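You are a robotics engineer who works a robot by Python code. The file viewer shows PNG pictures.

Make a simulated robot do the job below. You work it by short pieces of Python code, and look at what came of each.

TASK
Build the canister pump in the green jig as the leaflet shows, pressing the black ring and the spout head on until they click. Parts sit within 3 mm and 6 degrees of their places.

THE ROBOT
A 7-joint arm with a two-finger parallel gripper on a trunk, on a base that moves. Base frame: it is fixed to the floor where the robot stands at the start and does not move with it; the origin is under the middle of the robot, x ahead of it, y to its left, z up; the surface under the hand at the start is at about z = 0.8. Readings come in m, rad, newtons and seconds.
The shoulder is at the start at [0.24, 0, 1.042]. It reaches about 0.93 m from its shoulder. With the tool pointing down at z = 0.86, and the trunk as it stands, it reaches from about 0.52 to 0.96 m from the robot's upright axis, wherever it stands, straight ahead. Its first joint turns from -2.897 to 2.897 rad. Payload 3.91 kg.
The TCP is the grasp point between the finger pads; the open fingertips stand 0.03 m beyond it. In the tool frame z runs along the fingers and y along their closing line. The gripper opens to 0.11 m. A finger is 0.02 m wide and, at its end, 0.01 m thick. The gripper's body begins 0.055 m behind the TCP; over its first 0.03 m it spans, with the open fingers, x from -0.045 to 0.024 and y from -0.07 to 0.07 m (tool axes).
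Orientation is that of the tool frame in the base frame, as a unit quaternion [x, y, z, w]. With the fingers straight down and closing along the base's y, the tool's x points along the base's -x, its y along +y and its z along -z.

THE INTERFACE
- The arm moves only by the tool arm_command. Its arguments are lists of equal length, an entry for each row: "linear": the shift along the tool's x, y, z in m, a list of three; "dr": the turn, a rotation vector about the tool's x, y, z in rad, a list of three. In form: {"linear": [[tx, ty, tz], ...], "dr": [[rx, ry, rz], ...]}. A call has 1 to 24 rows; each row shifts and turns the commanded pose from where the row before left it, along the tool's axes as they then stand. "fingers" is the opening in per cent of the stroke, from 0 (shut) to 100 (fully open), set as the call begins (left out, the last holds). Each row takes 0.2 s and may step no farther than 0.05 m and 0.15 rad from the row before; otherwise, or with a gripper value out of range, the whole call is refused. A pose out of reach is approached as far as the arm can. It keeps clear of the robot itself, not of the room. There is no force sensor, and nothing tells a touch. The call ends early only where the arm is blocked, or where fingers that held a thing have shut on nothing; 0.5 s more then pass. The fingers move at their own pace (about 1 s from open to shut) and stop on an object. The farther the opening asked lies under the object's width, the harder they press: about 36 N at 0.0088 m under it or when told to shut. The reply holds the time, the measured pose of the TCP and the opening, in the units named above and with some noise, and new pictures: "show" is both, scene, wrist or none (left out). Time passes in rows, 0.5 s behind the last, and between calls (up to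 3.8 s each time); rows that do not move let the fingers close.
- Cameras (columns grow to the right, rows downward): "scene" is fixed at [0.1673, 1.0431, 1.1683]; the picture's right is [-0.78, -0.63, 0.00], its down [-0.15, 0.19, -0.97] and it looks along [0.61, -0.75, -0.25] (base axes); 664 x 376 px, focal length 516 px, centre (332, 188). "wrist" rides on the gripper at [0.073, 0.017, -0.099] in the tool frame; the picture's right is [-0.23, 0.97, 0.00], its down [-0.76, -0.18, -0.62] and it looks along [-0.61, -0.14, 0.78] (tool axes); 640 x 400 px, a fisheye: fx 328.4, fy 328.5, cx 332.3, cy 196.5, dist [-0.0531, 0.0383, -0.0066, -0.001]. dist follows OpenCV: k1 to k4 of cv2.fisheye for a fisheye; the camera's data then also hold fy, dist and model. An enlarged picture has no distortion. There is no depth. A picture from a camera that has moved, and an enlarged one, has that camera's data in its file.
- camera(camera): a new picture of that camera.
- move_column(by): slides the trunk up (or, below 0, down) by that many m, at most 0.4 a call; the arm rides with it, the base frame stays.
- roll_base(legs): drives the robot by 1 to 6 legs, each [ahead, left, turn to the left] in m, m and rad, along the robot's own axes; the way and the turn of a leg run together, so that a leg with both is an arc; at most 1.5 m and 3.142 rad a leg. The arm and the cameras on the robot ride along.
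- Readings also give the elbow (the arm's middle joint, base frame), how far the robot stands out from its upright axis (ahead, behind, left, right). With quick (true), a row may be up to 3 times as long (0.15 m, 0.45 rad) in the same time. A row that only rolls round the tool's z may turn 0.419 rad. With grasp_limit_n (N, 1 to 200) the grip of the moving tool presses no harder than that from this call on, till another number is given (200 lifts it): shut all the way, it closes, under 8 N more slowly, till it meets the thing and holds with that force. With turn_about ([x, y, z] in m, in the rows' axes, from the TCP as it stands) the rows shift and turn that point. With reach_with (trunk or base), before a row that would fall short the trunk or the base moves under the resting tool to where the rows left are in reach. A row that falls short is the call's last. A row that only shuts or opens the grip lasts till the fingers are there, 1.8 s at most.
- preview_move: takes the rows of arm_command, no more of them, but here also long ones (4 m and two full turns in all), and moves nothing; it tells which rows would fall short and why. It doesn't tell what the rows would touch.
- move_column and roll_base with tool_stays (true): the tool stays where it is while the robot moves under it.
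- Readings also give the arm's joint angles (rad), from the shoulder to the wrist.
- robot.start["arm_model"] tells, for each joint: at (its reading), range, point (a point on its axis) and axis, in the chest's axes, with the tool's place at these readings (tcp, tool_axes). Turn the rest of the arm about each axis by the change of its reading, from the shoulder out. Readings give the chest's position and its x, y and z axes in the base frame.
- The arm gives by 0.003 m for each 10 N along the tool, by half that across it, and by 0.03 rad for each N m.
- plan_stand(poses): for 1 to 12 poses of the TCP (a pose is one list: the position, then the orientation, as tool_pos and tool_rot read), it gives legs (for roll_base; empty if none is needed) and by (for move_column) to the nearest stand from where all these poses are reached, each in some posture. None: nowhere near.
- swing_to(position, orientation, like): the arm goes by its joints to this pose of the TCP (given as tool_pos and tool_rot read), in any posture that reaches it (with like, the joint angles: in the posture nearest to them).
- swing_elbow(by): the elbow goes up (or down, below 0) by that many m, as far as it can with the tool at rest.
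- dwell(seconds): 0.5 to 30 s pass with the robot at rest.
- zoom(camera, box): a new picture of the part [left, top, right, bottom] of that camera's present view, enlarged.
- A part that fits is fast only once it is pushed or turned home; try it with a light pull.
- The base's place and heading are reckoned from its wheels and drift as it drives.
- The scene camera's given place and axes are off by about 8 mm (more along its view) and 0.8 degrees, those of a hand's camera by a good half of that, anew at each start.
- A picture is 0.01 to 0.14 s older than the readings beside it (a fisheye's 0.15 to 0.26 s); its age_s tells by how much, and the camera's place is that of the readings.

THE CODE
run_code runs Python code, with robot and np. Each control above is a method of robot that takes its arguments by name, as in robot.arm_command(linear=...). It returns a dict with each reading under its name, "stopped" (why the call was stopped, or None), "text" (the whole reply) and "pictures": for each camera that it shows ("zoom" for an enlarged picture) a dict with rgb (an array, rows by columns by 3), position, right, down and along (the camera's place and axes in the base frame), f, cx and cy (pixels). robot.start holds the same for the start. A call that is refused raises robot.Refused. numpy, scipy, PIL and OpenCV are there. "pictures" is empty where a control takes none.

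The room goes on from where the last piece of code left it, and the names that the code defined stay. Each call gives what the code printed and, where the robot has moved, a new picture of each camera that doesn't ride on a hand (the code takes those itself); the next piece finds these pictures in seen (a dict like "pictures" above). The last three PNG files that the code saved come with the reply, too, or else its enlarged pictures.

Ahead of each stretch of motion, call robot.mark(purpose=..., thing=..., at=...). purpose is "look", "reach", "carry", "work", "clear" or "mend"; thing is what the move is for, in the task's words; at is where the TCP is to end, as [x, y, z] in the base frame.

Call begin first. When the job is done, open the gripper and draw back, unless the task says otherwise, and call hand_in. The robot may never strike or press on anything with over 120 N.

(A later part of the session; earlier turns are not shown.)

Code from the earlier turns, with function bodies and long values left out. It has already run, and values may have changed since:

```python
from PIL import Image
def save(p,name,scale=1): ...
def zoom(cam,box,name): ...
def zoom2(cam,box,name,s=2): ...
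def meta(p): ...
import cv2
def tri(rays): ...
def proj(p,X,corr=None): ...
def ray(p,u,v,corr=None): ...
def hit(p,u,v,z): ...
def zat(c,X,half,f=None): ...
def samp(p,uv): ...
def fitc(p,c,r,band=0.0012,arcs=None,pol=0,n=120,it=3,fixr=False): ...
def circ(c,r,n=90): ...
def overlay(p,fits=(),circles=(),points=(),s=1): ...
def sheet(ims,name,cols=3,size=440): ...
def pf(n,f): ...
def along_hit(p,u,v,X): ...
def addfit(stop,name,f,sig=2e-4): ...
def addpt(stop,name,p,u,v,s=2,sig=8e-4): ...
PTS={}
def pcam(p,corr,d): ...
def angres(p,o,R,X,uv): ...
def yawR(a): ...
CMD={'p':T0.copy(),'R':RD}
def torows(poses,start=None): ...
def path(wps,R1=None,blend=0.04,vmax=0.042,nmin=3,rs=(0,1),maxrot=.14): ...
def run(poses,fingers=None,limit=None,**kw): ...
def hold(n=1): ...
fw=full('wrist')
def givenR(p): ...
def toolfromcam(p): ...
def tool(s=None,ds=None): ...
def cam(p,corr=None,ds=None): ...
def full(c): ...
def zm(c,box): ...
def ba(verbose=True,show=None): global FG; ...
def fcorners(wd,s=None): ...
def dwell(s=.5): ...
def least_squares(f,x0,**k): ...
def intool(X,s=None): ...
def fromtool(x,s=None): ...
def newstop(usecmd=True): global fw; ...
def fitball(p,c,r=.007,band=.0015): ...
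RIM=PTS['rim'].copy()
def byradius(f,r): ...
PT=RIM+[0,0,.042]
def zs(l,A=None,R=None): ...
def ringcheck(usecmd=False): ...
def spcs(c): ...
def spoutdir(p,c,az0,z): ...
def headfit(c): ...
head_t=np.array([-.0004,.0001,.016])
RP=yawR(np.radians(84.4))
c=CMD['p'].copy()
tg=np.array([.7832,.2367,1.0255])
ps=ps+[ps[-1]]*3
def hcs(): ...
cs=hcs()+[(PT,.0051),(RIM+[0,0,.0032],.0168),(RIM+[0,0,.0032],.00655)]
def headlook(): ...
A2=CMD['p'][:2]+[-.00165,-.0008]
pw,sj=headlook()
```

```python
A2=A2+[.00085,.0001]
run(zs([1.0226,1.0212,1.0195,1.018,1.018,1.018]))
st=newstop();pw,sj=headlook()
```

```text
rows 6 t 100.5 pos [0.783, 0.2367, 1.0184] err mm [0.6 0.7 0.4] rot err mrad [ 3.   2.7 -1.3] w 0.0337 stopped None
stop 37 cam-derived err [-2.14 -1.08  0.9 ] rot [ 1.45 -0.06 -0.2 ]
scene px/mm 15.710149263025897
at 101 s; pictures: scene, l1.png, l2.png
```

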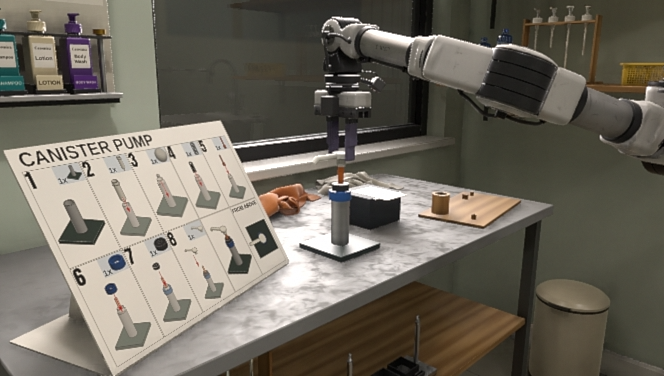

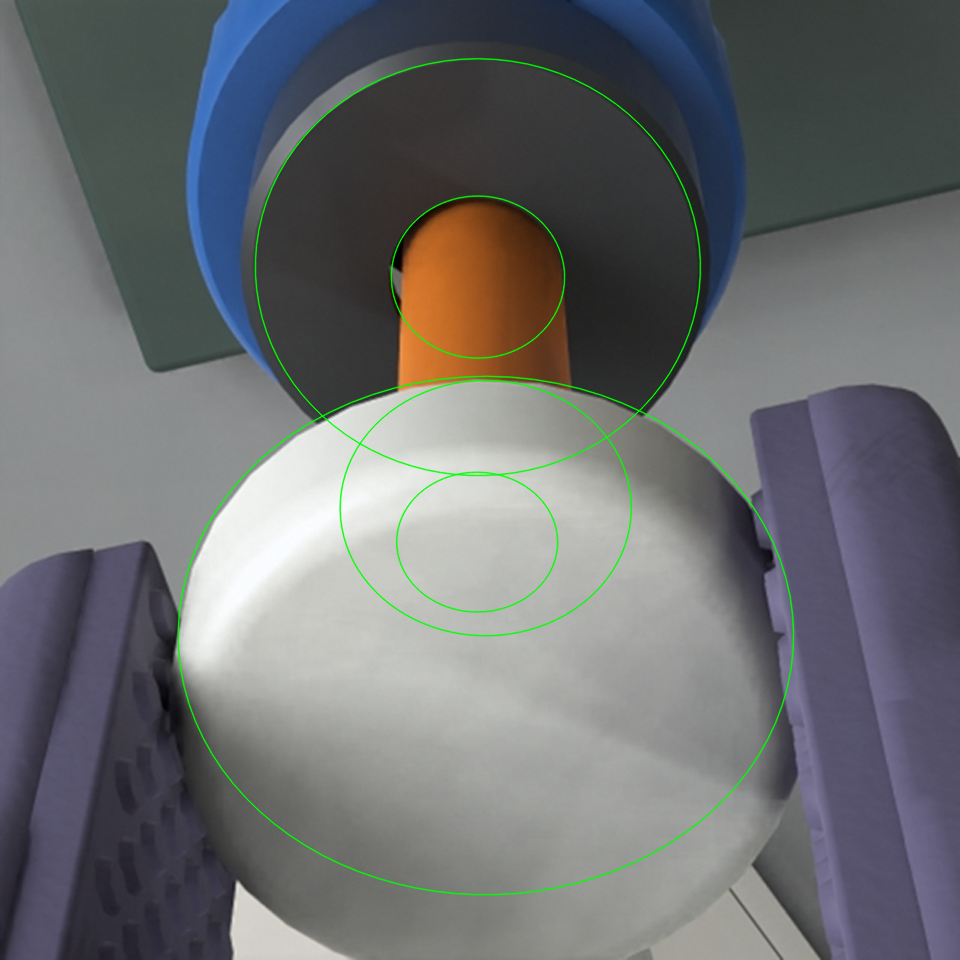

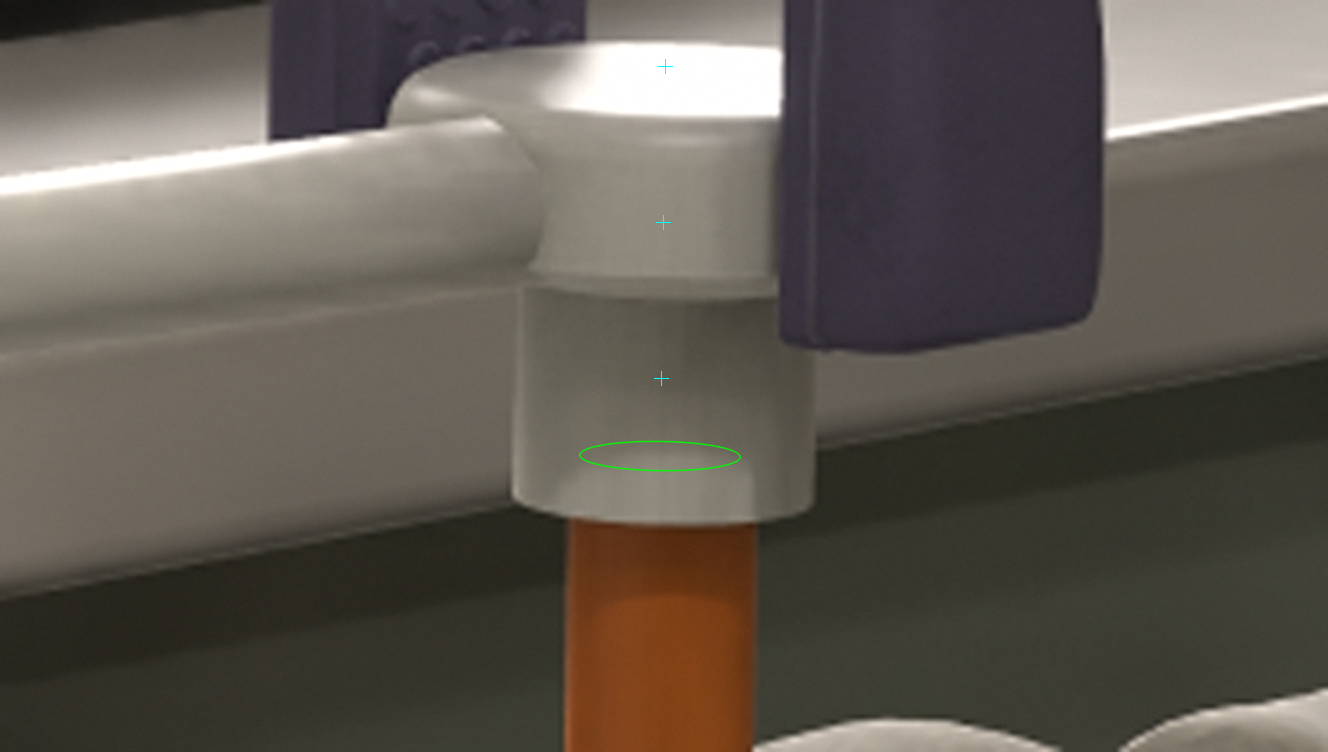

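```python
A2=A2+[.0005,-.0001]
robot.mark(purpose='work',thing='spout head',at=[A2[0],A2[1],1.008])
run(zs([1.0165,1.014,1.011,1.008,1.006,1.005,1.005]))
def headlook2():
    newstop(False)
    pw=zat('wrist',PT-[0,0,.005],75,fw);sj=zat('scene',PT-[0,0,.022],24)
    Image.fromarray(overlay(pw,circles=hcs()[:1],s=1)).save('l1.png');Image.fromarray(overlay(sj,circles=[(RIM+[0,0,.0032],.0165)],points=[PT+np.array([-.0058,.0075,-z]) for z in (.0,.010,.012,.014,.016)],s=2)).save('l2.png')
    return pw,sj
pw,sj=headlook2();sjA=sj
```

```text
rows 7 t 102.3 pos [0.7816, 0.2365, 1.0098] err mm [-1.3  0.6  4.8] rot err mrad [ 4.2 -1.6 -1.3] w 0.0337 stopped None
stop 38 cam-derived err [-2.4  -1.12  5.  ] rot [ 2.36 -1.51 -1.5 ]
at 102 s; pictures: scene, l1.png, l2.png
```

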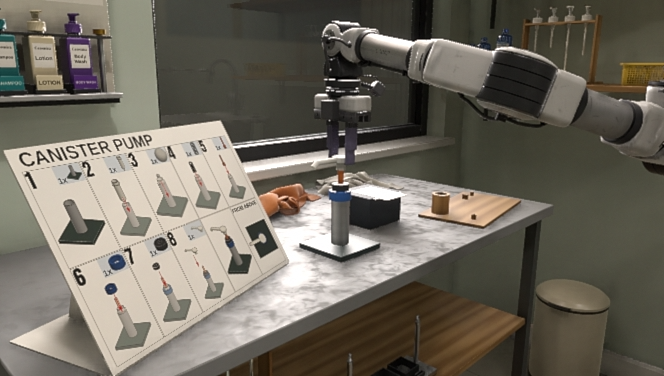

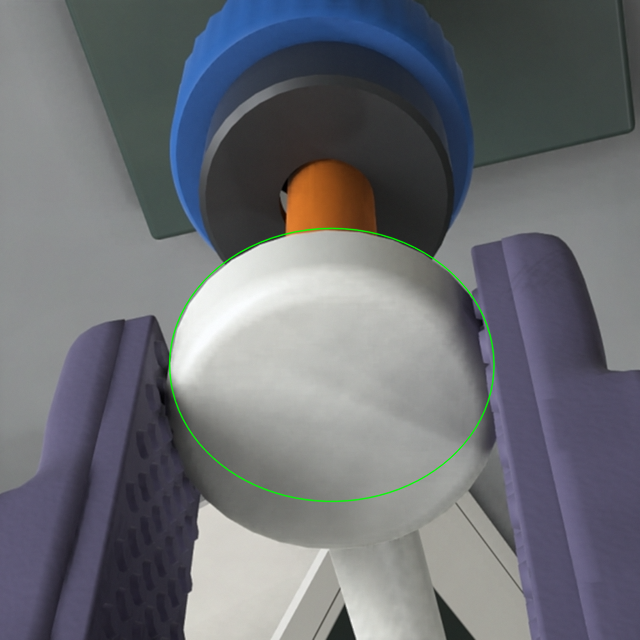

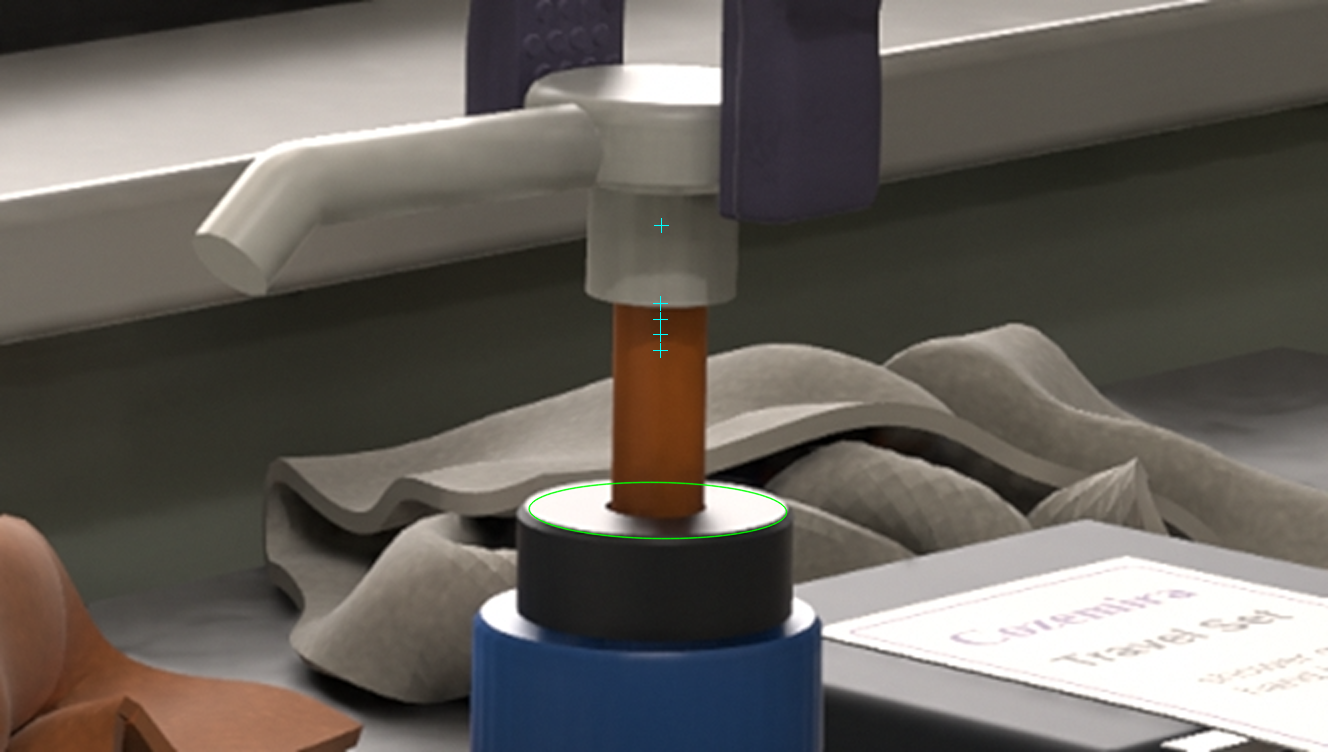

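```python
A2=A2+[.0004,0]
run(zs([1.003,1.001,.9995,.9995,.9995]))
pw,sj=headlook2();sjB=sj
```

```text
rows 5 t 103.3 pos [0.784, 0.2364, 1.0062] err mm [0.7 0.5 6.7] rot err mrad [ 4.2 -1.6 -1.3] w 0.0337 stopped None
stop 39 cam-derived err [-1.47 -1.03  6.75] rot [ 4.18 -2.02 -1.22]
at 103 s; pictures: scene, l1.png, l2.png
```

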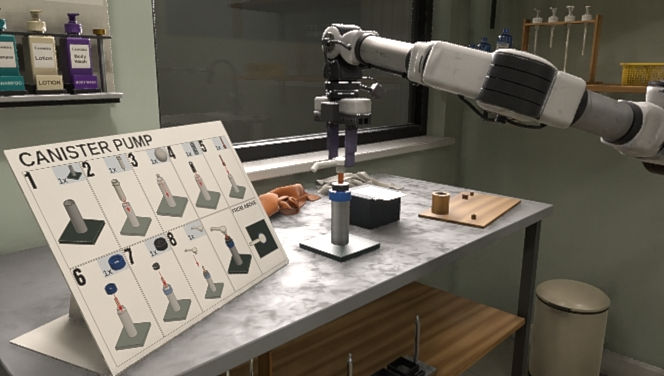

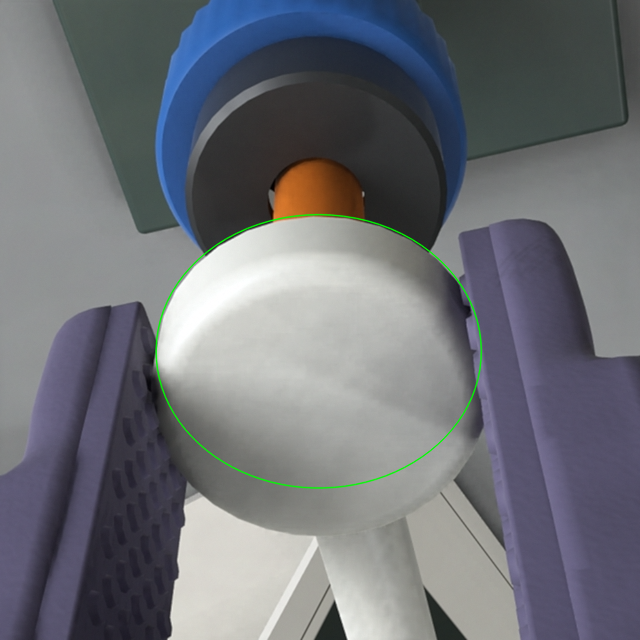

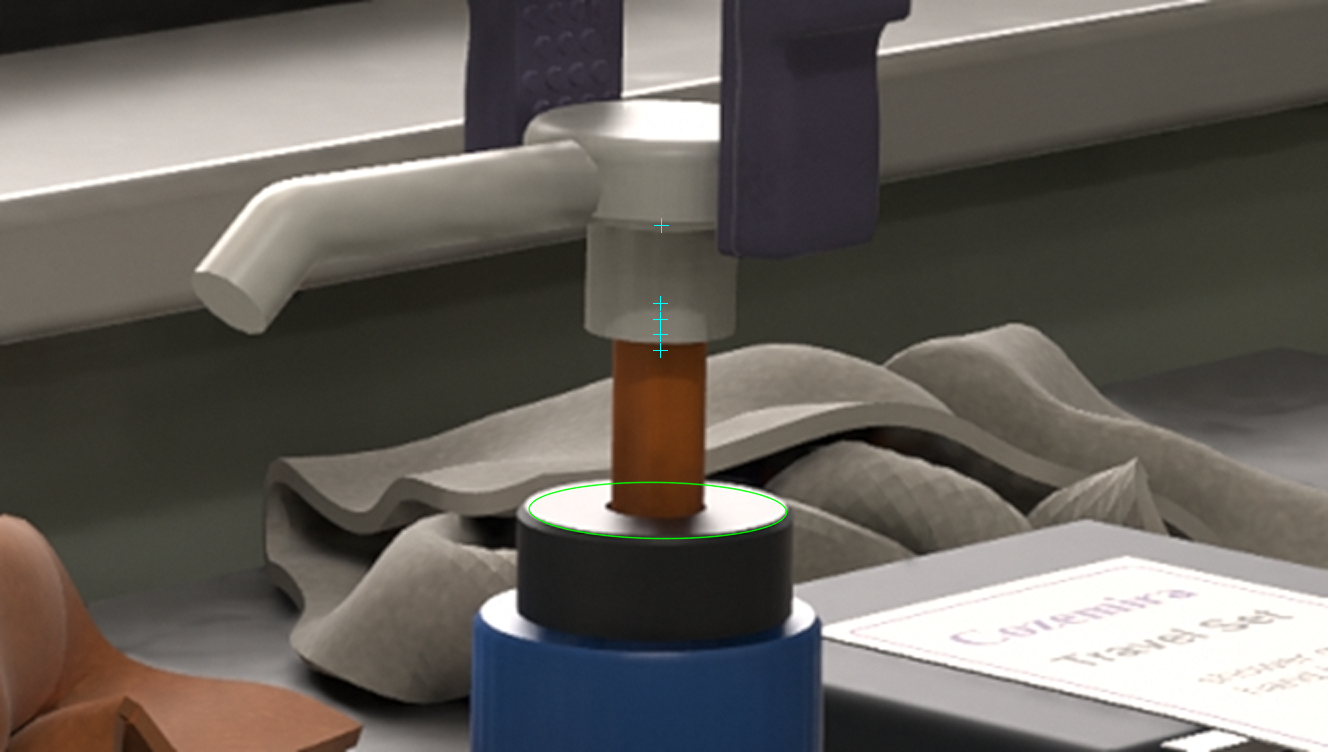

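```python
run(zs([.9975,.9955,.9955,.9955]))
pw,sj=headlook2();sjC=sj;pwC=pw
```

```text
rows 4 t 104.2 pos [0.7845, 0.2364, 1.0058] err mm [ 1.2  0.5 10.3] rot err mrad [ 5.5 -3.1 -1.3] w 0.0337 stopped None
stop 40 cam-derived err [-0.91 -1.17 10.33] rot [ 4.76 -3.8  -1.05]
at 104 s; pictures: scene, l1.png, l2.png
```

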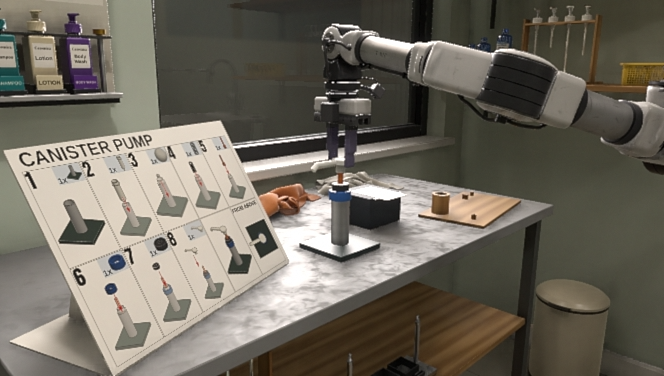

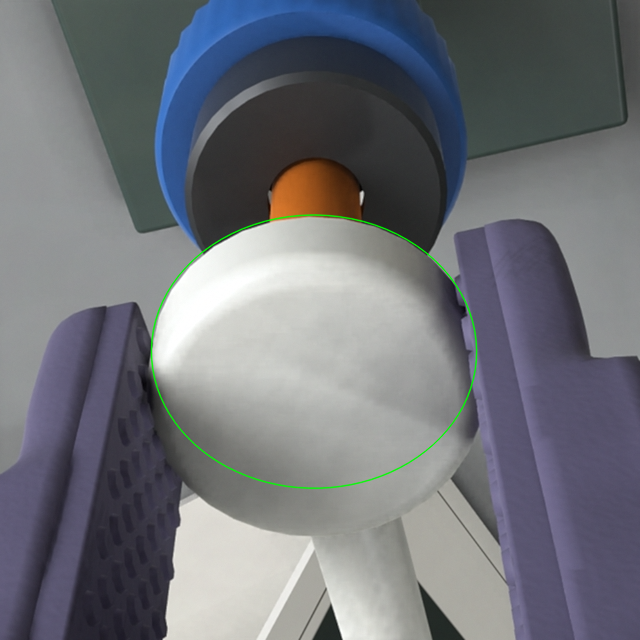

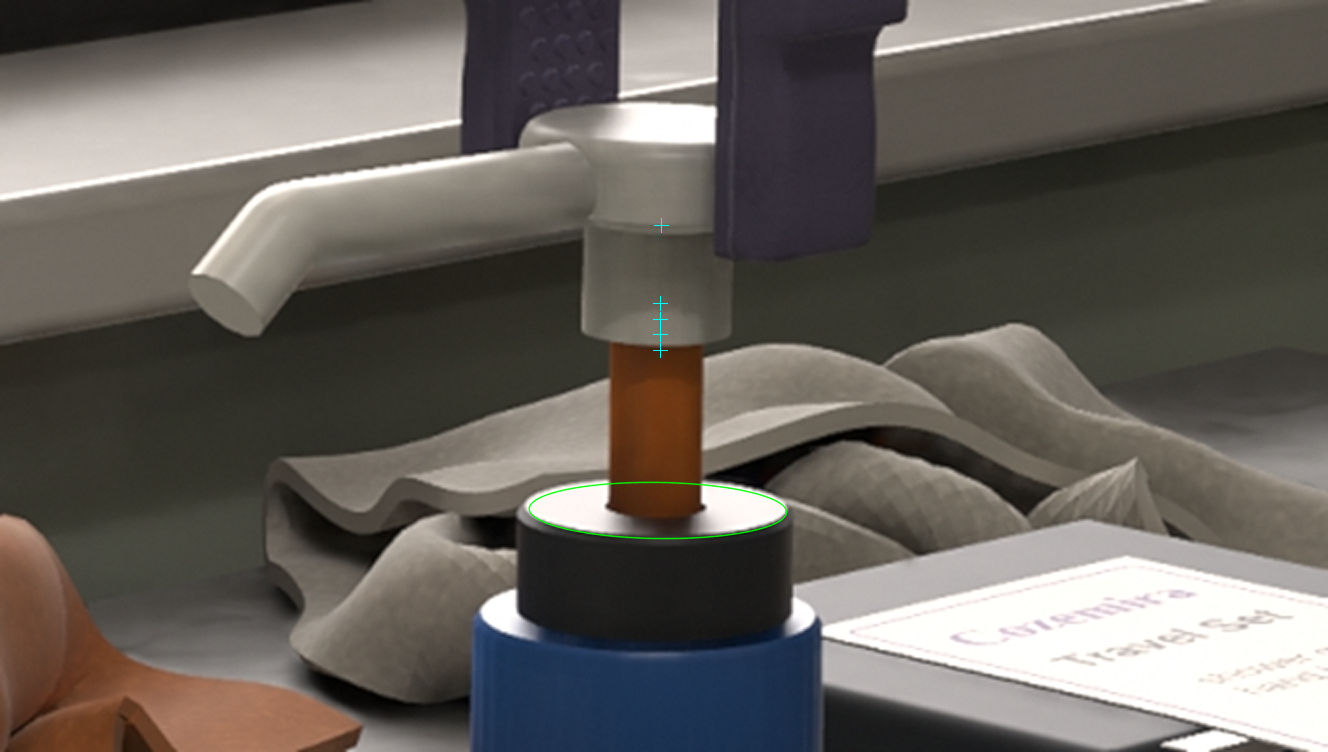

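```python
robot.mark(purpose='work',thing='spout head',at=[A2[0],A2[1],1.0105])
run(zs([.999,1.003,1.007,1.0095,1.0105,1.0105]))
pw,sj=headlook2();sjD=sj;pwD=pw
```

```text
rows 6 t 105.5 pos [0.7838, 0.2355, 1.0113] err mm [ 0.5 -0.4  0.8] rot err mrad [ 1.5  1.3 -1.3] w 0.0337 stopped None
stop 41 cam-derived err [-0.97 -1.06  0.1 ] rot [-0.19  3.78 -0.85]
at 106 s; pictures: scene, l1.png, l2.png
```

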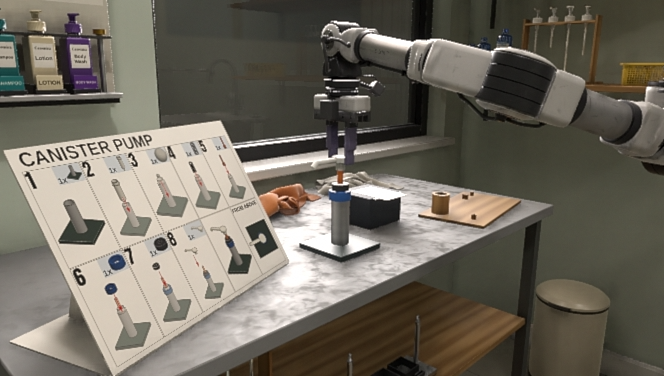

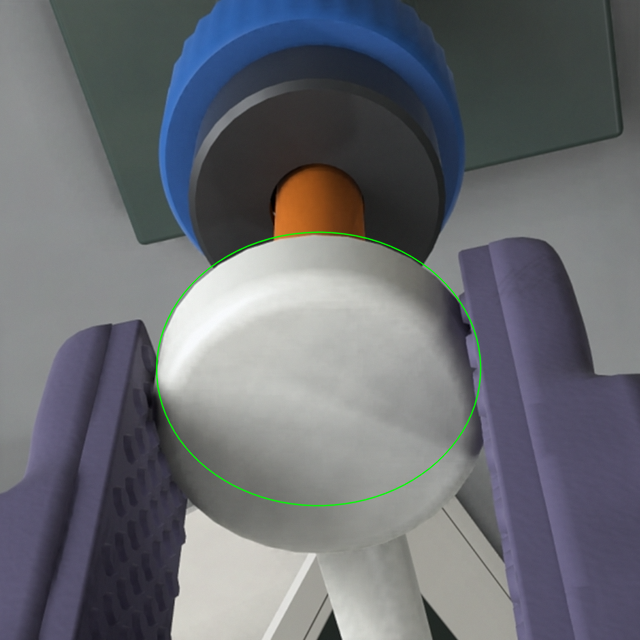

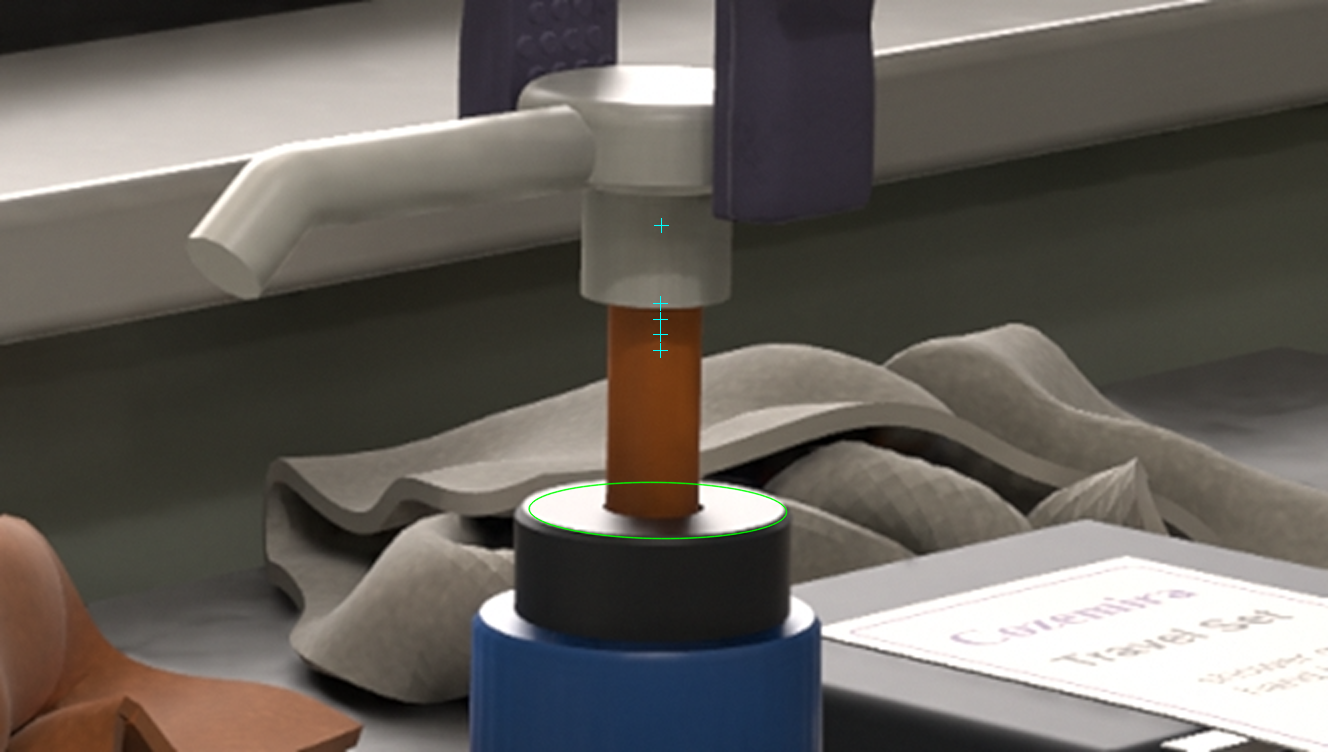

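```python
q=zat('wrist',RIM+[0,0,.003],16,fw)
def crop(p,X,h):
    u,v=proj(p,X).astype(int);return p['rgb'][v-h:v+h,u-h:u+h]
sheet([(255*(a/255)**.6).astype('uint8') for a in (q['rgb'],crop(pwC,RIM+[0,0,.003],68),crop(pwD,RIM+[0,0,.003],68))],'l1.png')
```

```text
at 106 s; pictures: l1.png
```

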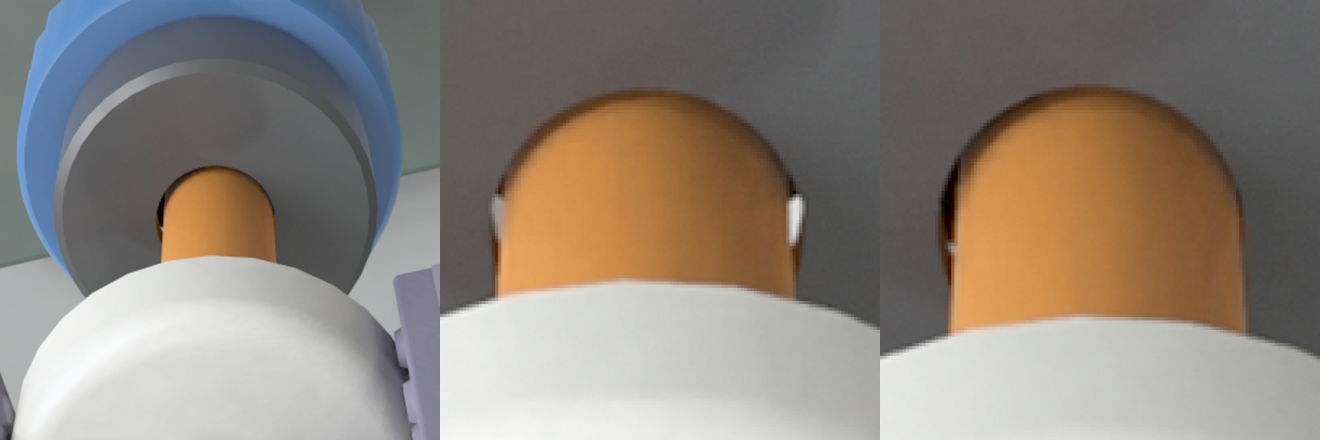

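```python
A2=A2+[0,-.0007]
robot.mark(purpose='work',thing='spout head',at=[A2[0],A2[1],1.0245])
run(zs([1.013,1.017,1.021,1.0235,1.0245,1.0245]))
pw,sj=headlook2()
```

```text
rows 6 t 106.9 pos [0.7829, 0.2357, 1.0258] err mm [-0.4  0.5  1.3] rot err mrad [ 1.5  1.3 -1.3] w 0.0337 stopped None
stop 42 cam-derived err [-0.11 -0.43  1.03] rot [ 1.27  2.56 -1.48]
at 107 s; pictures: scene, l1.png, l2.png
```

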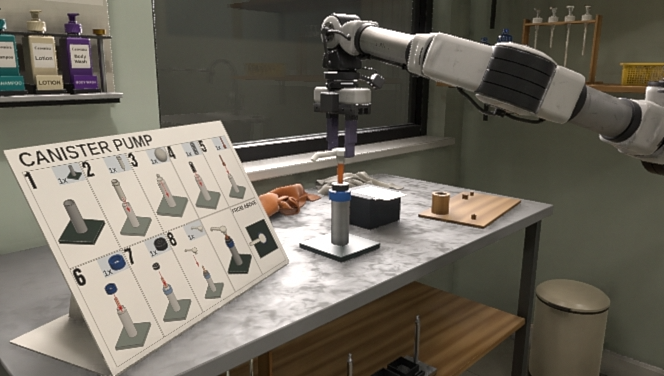

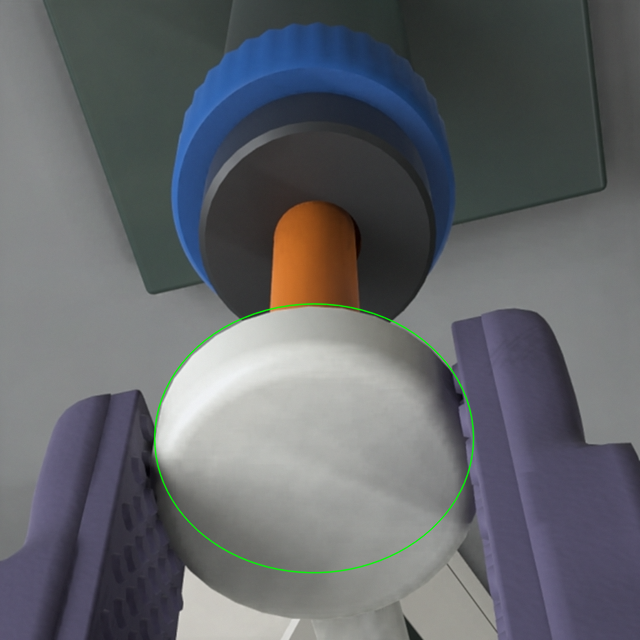

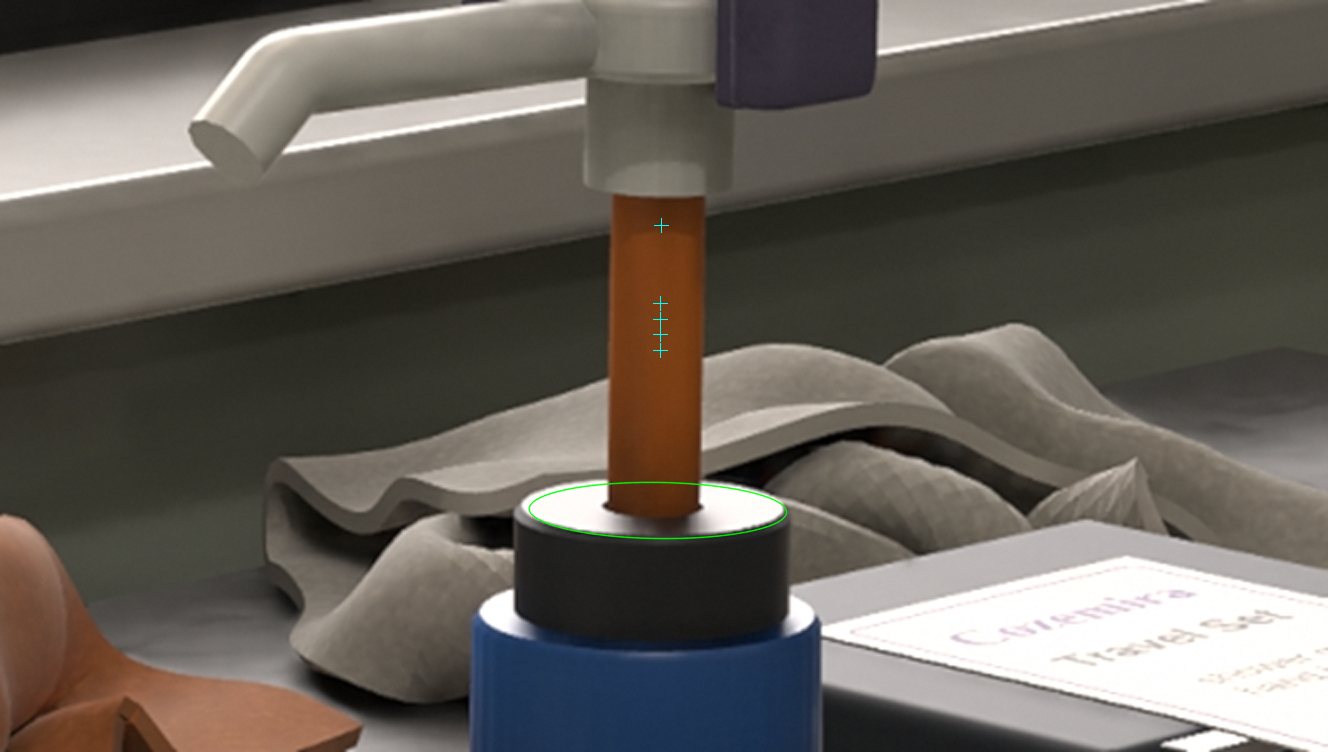

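```python
robot.mark(purpose='work',thing='spout head',at=[A2[0],A2[1],1.0275])
run(zs([1.026,1.0275,1.0275]))
pw,sj=headlook2()
```

```text
rows 3 t 107.6 pos [0.784, 0.2349, 1.0267] err mm [ 0.7 -0.3 -0.8] rot err mrad [ 1.5  1.3 -1.3] w 0.0337 stopped None
stop 43 cam-derived err [-0.22 -1.16 -2.2 ] rot [ 1.13  3.33 -2.32]
at 108 s; pictures: scene, l1.png, l2.png
```

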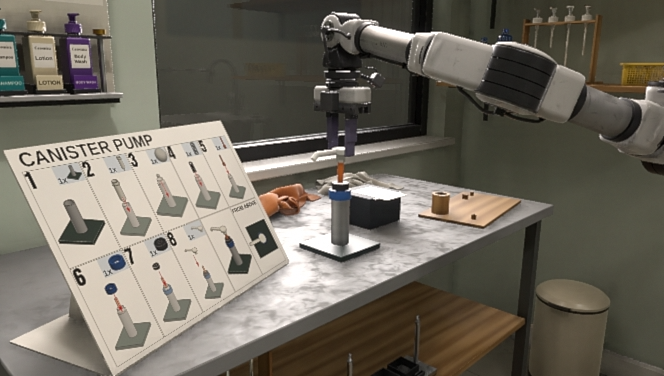

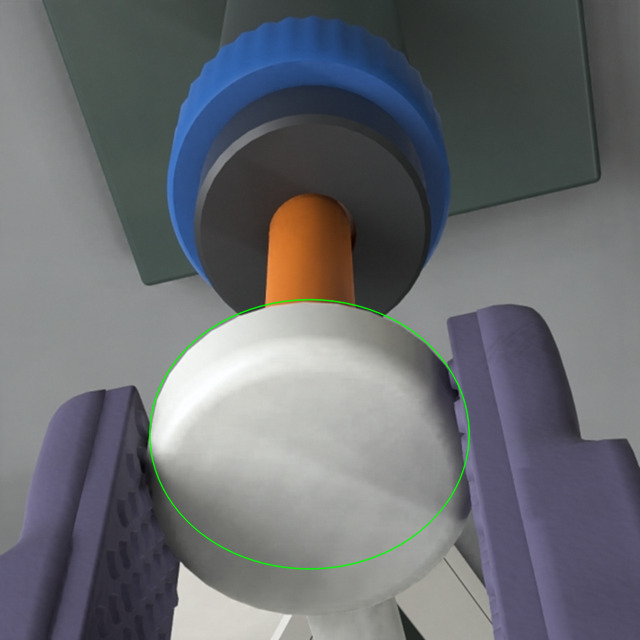

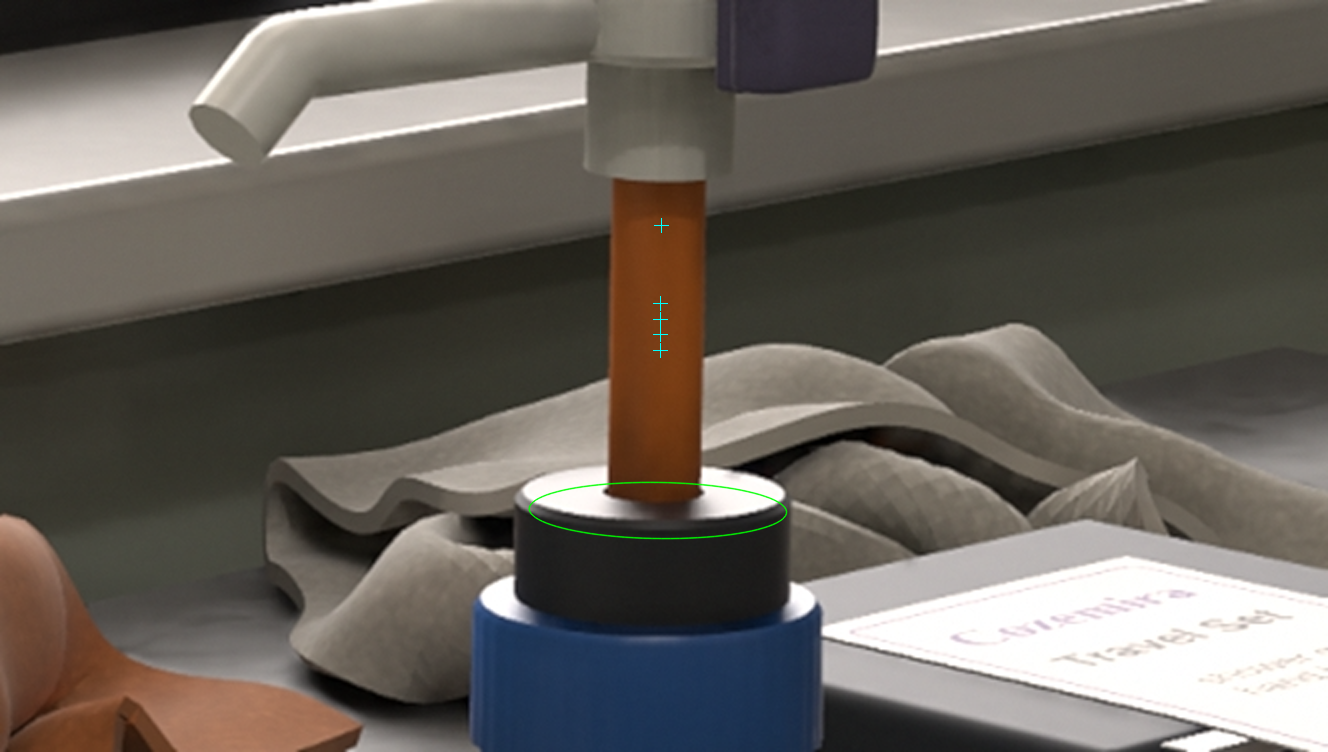

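```python
A2=A2+[-.0003,.0003]
robot.mark(purpose='work',thing='spout head',at=[A2[0],A2[1],1.006])
run(zs([1.0255,1.021,1.015,1.010,1.007,1.0052,1.0052,1.0052]))
pw,sj=headlook2()
pq=zm('wrist',[270,110,400,285]);print(spoutdir(pq,fromtool(head_t),np.radians(84.8),fromtool(head_t)[2]-.0068))
```

```text
rows 8 t 109.3 pos [0.7835, 0.2357, 1.0055] err mm [0.5 0.2 0.3] rot err mrad [ 1.5  1.3 -1.3] w 0.0337 stopped None
stop 44 cam-derived err [ 0.11 -0.26  1.18] rot [ 0.97  3.6  -1.81]
(np.float64(85.46705643565431), np.float64(-0.0012048690476190477), np.float64(0.011199999999999998), np.float64(0.00022077290278286994))
at 109 s; pictures: scene, l1.png, l2.png
```

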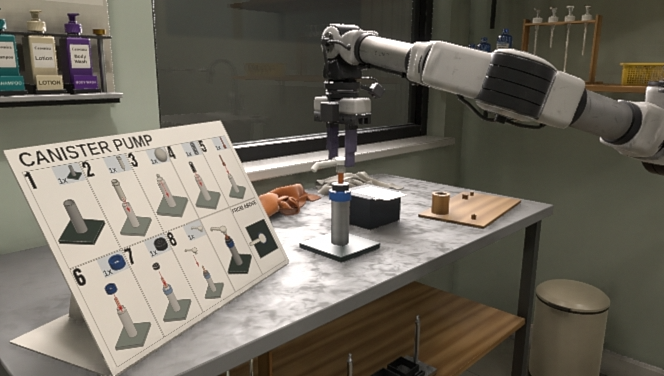

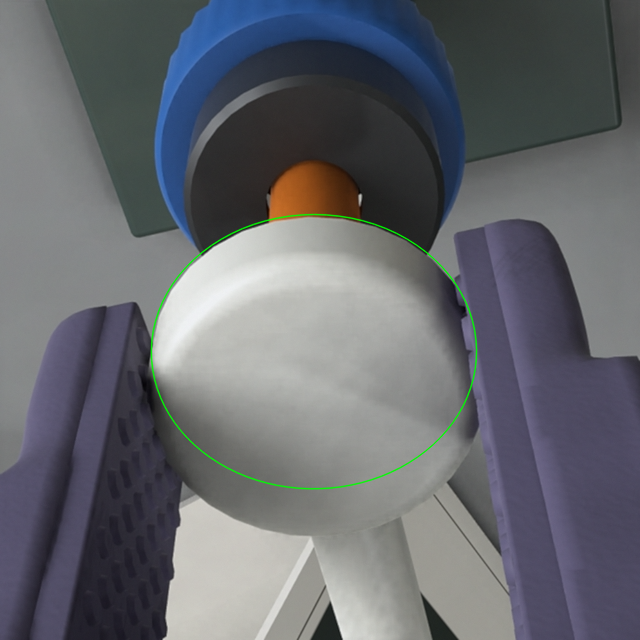

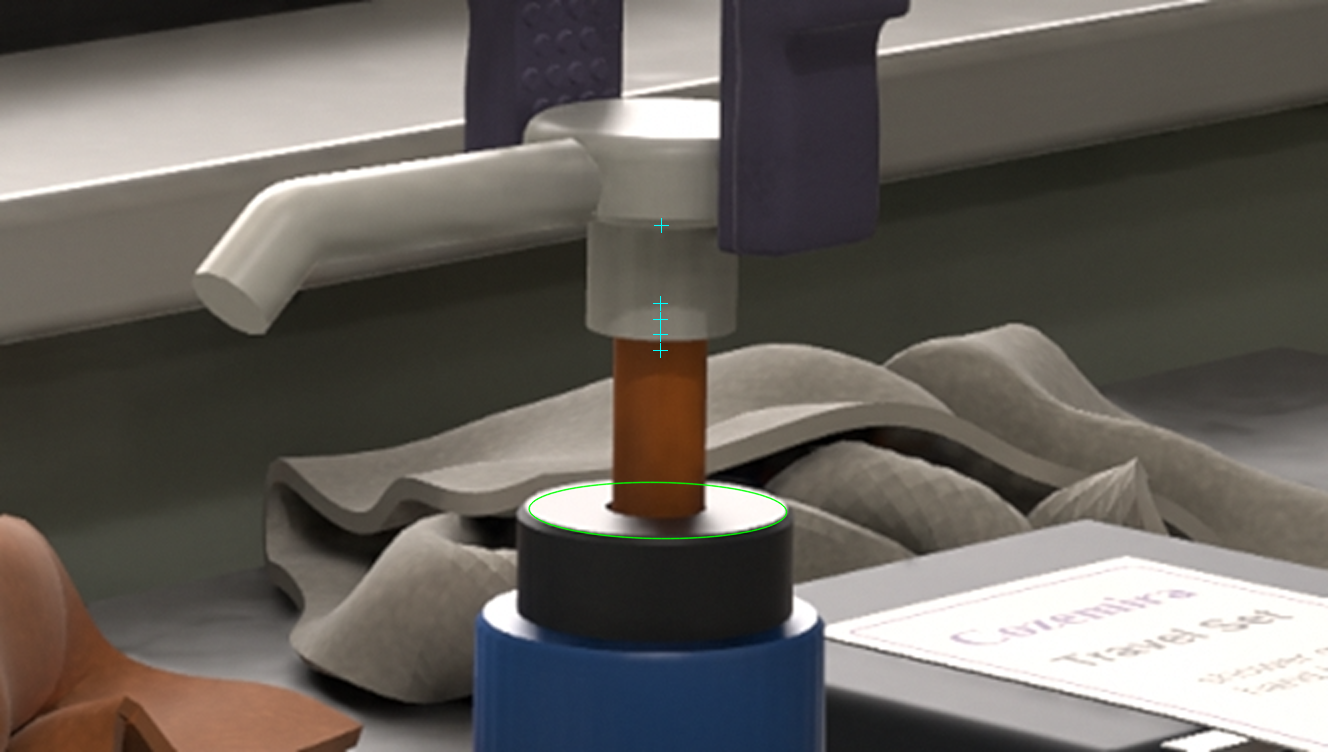

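```python
c=CMD['p'].copy();tg=c+[-.06,-.02,.10]
robot.mark(purpose='clear',thing='spout head',at=tg.tolist())
run(hold(1),fingers=55)
ps=path([c+[0,0,.06],tg],blend=[(.025,.03)],vmax=.03)
run(ps+[ps[-1]]*2,fingers=100)
st=newstop();save(fw,'l1.png',2)
HT=PT+[0,0,.012]
sj=zat('scene',PT-[0,0,.022],24);Image.fromarray(overlay(sj,circles=[(RIM+[0,0,.0032],.0165),(HT,.0155)],points=[PT+np.array([-.0058,.0075,-z]) for z in (.0,.010,.012,.014,.016)],s=2)).save('l2.png')
save(zm('scene',[200,145,420,290]),'l3.png',2)
pq=zat('wrist',HT+[0,.025,0],70,fw);print(spoutdir(pq,HT,np.radians(84.8),HT[2]-.0068))
```

```text
rows 1 t 110.1 pos [0.783, 0.2357, 1.006] err mm [0.  0.2 0.8] rot err mrad [ 1.5  1.3 -1.3] w 0.0608 stopped None
rows 9 t 112.1 pos [0.7233, 0.2158, 1.1052] err mm [ 0.3  0.3 -0. ] rot err mrad [ 0.1  2.8 -1.3] w 0.1097 stopped None
stop 45 cam-derived err [-0.5   0.06  0.55] rot [ 0.06  2.21 -1.02]
(np.float64(87.47458702881407), np.float64(-0.002485261904761907), np.float64(0.01), np.float64(0.0006470672544226232))
at 112 s; pictures: scene, l1.png, l2.png, l3.png
```

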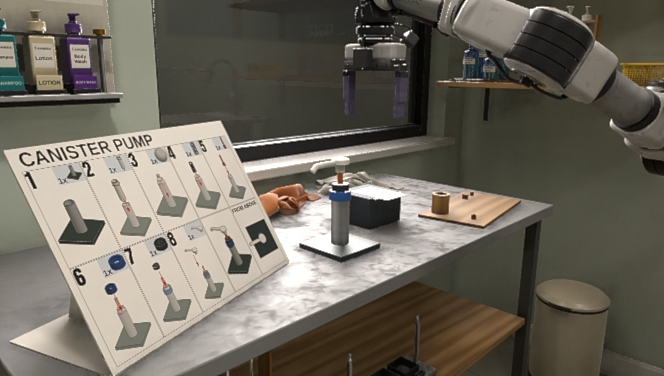

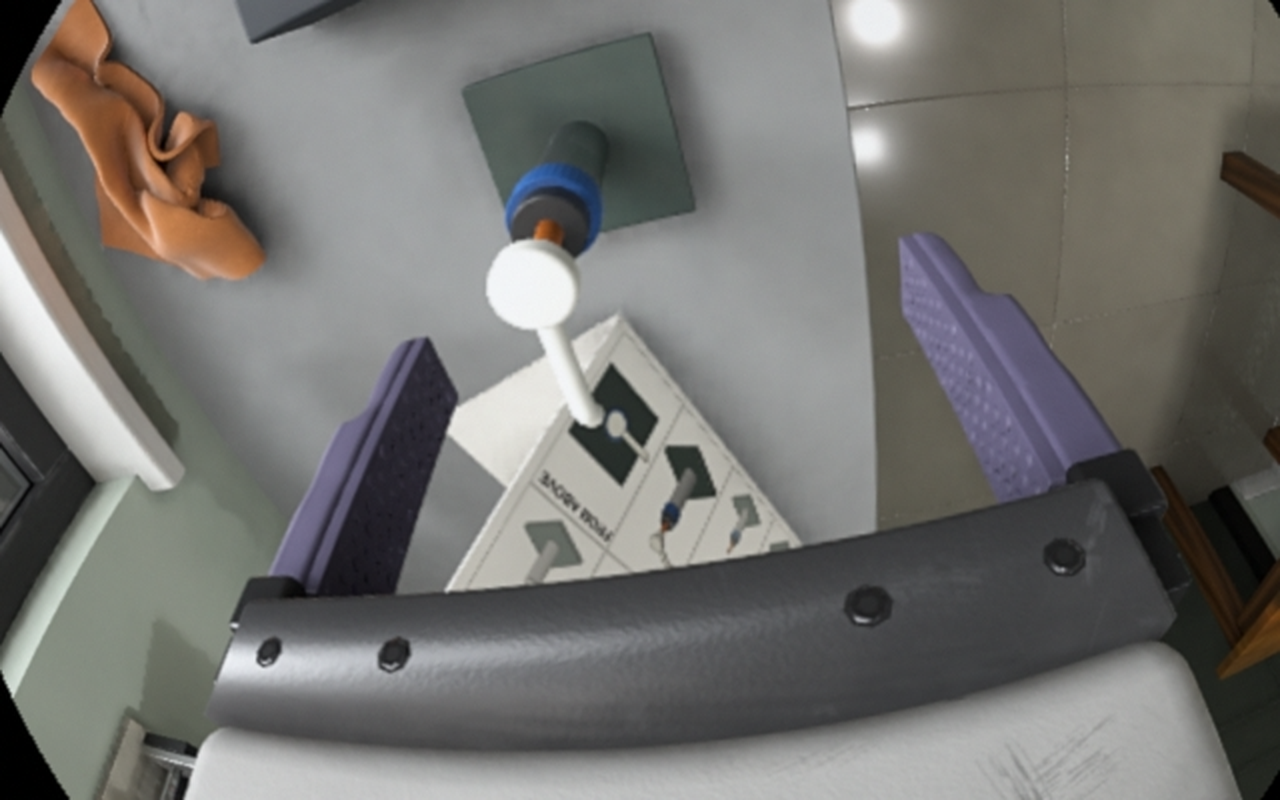

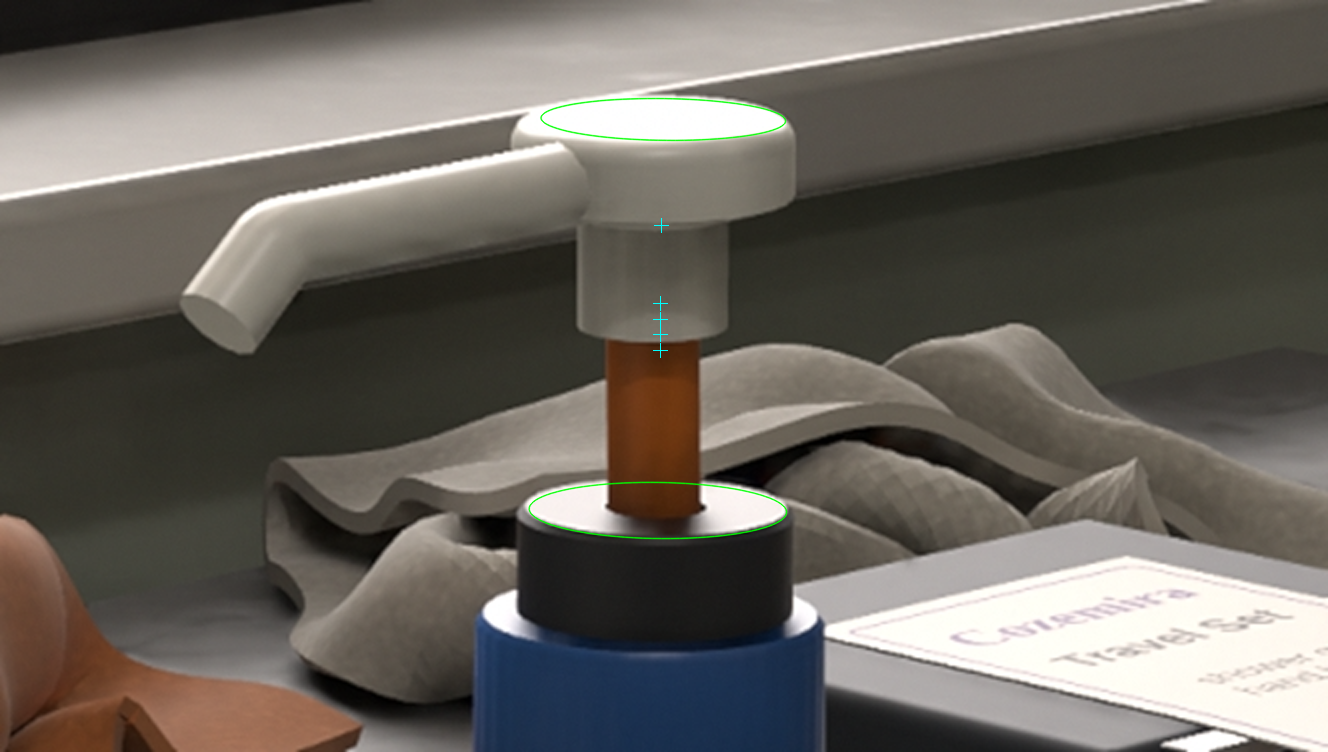

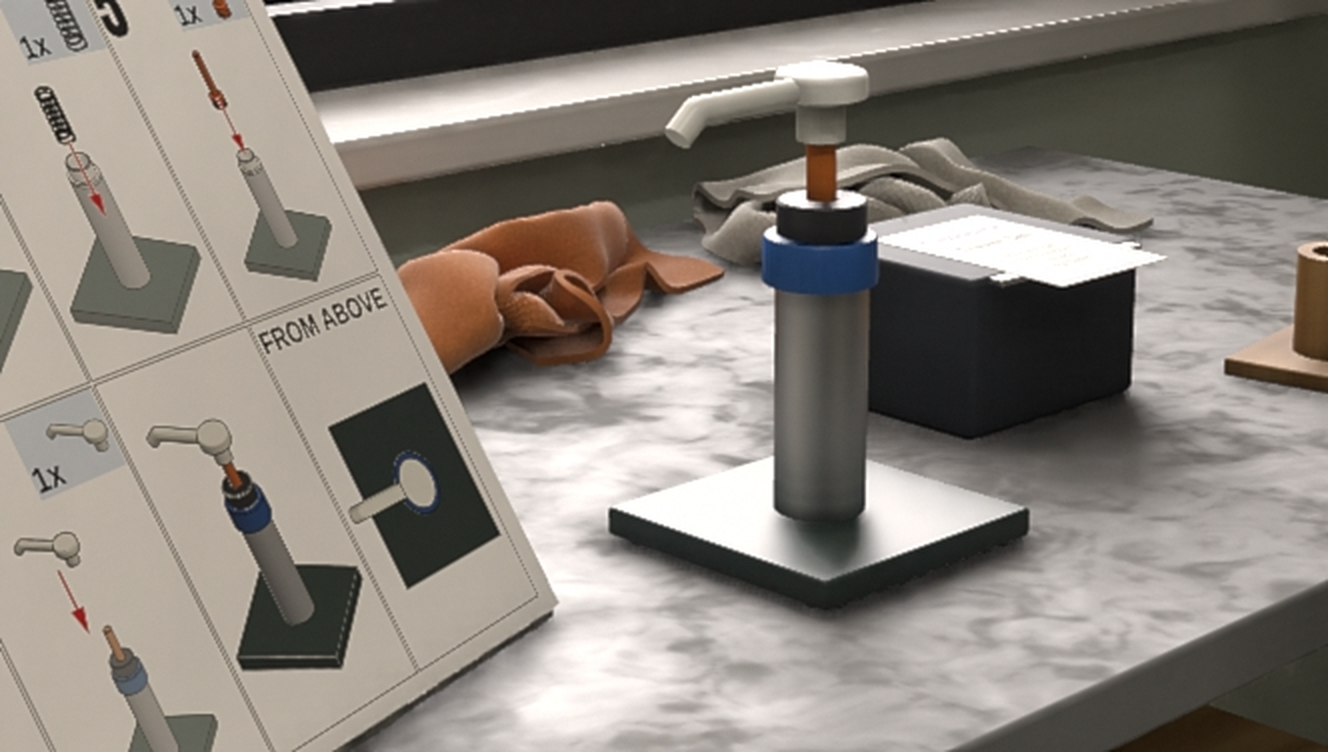

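```python
prev=sj
dwell(2);st=newstop()
sj=zat('scene',PT-[0,0,.022],24)
a=cv2.cvtColor(prev['rgb'].astype('uint8'),cv2.COLOR_RGB2GRAY).astype('float32');b=cv2.cvtColor(sj['rgb'].astype('uint8'),cv2.COLOR_RGB2GRAY).astype('float32')
print('max change',np.abs(cv2.GaussianBlur(a-b,(0,0),1.5)).max())
pq=zat('wrist',HT+[0,.01,-.01],70,fw)
o,_=cam(pq);az=np.degrees(np.arctan2(*(o-HT)[1::-1]))
fr_=fitc(pq,RIM+[0,0,.0032],.0168,band=.0007,arcs=[(az-80,az+80)],fixr=True);pf('ring',fr_)
fn=fitc(pq,HT+[0,.0015,-.0102],.0179,band=.0015,arcs=[(az-70,az+70)],fixr=True);pf('head',fn)
print('head offset from jig axis mm',(fn['c']-PTS['jig'])[:2]*1e3,'from ring',(fn['c']-fr_['c'])[:2]*1e3)
d=np.array([np.cos(np.radians(84.8)),np.sin(np.radians(84.8)),-.025])
Image.fromarray(overlay(pq,[fr_,fn],points=[fn['c']+[0,0,.0034]+d*s for s in (.02,.035,.05,.062)],s=1.5)).save('l1.png')
lf=zm('scene',[210,222,258,280])
lf0=dict(lf)
def up(u,v): return (np.array([u,v])/2-[a_['cx'],a_['cy']])/a_['f']*lf['f']+[lf['cx'],lf['cy']]
a_=zm('scene',[160,210,260,310])
src=np.float32([up(590,70),up(820,-4),up(1057,482),up(857,612)])
M=cv2.getPerspectiveTransform(src,np.float32([[0,0],[600,0],[600,900],[0,900]]))
Image.fromarray(cv2.warpPerspective(lf['rgb'].astype('uint8'),M,(600,900),flags=cv2.INTER_CUBIC)).save('l2.png')
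```

```text
t 114.1 err mm [ 0.3  0.4 -0.1] w 0.1097
stop 46 cam-derived err [-0.51  0.13  0.52] rot [-0.24  2.44 -1.22]
max change 1.3264556
ring [0.7831 0.2371 0.939 ] D=33.60 inl 1.00 med 0.014
head [0.7829 0.2388 0.9796] D=35.80 inl 0.79 med 0.046
head offset from jig axis mm [0.3927 2.2661] from ring [-0.2076  1.7557]
at 114 s; pictures: scene, l1.png, l2.png
```

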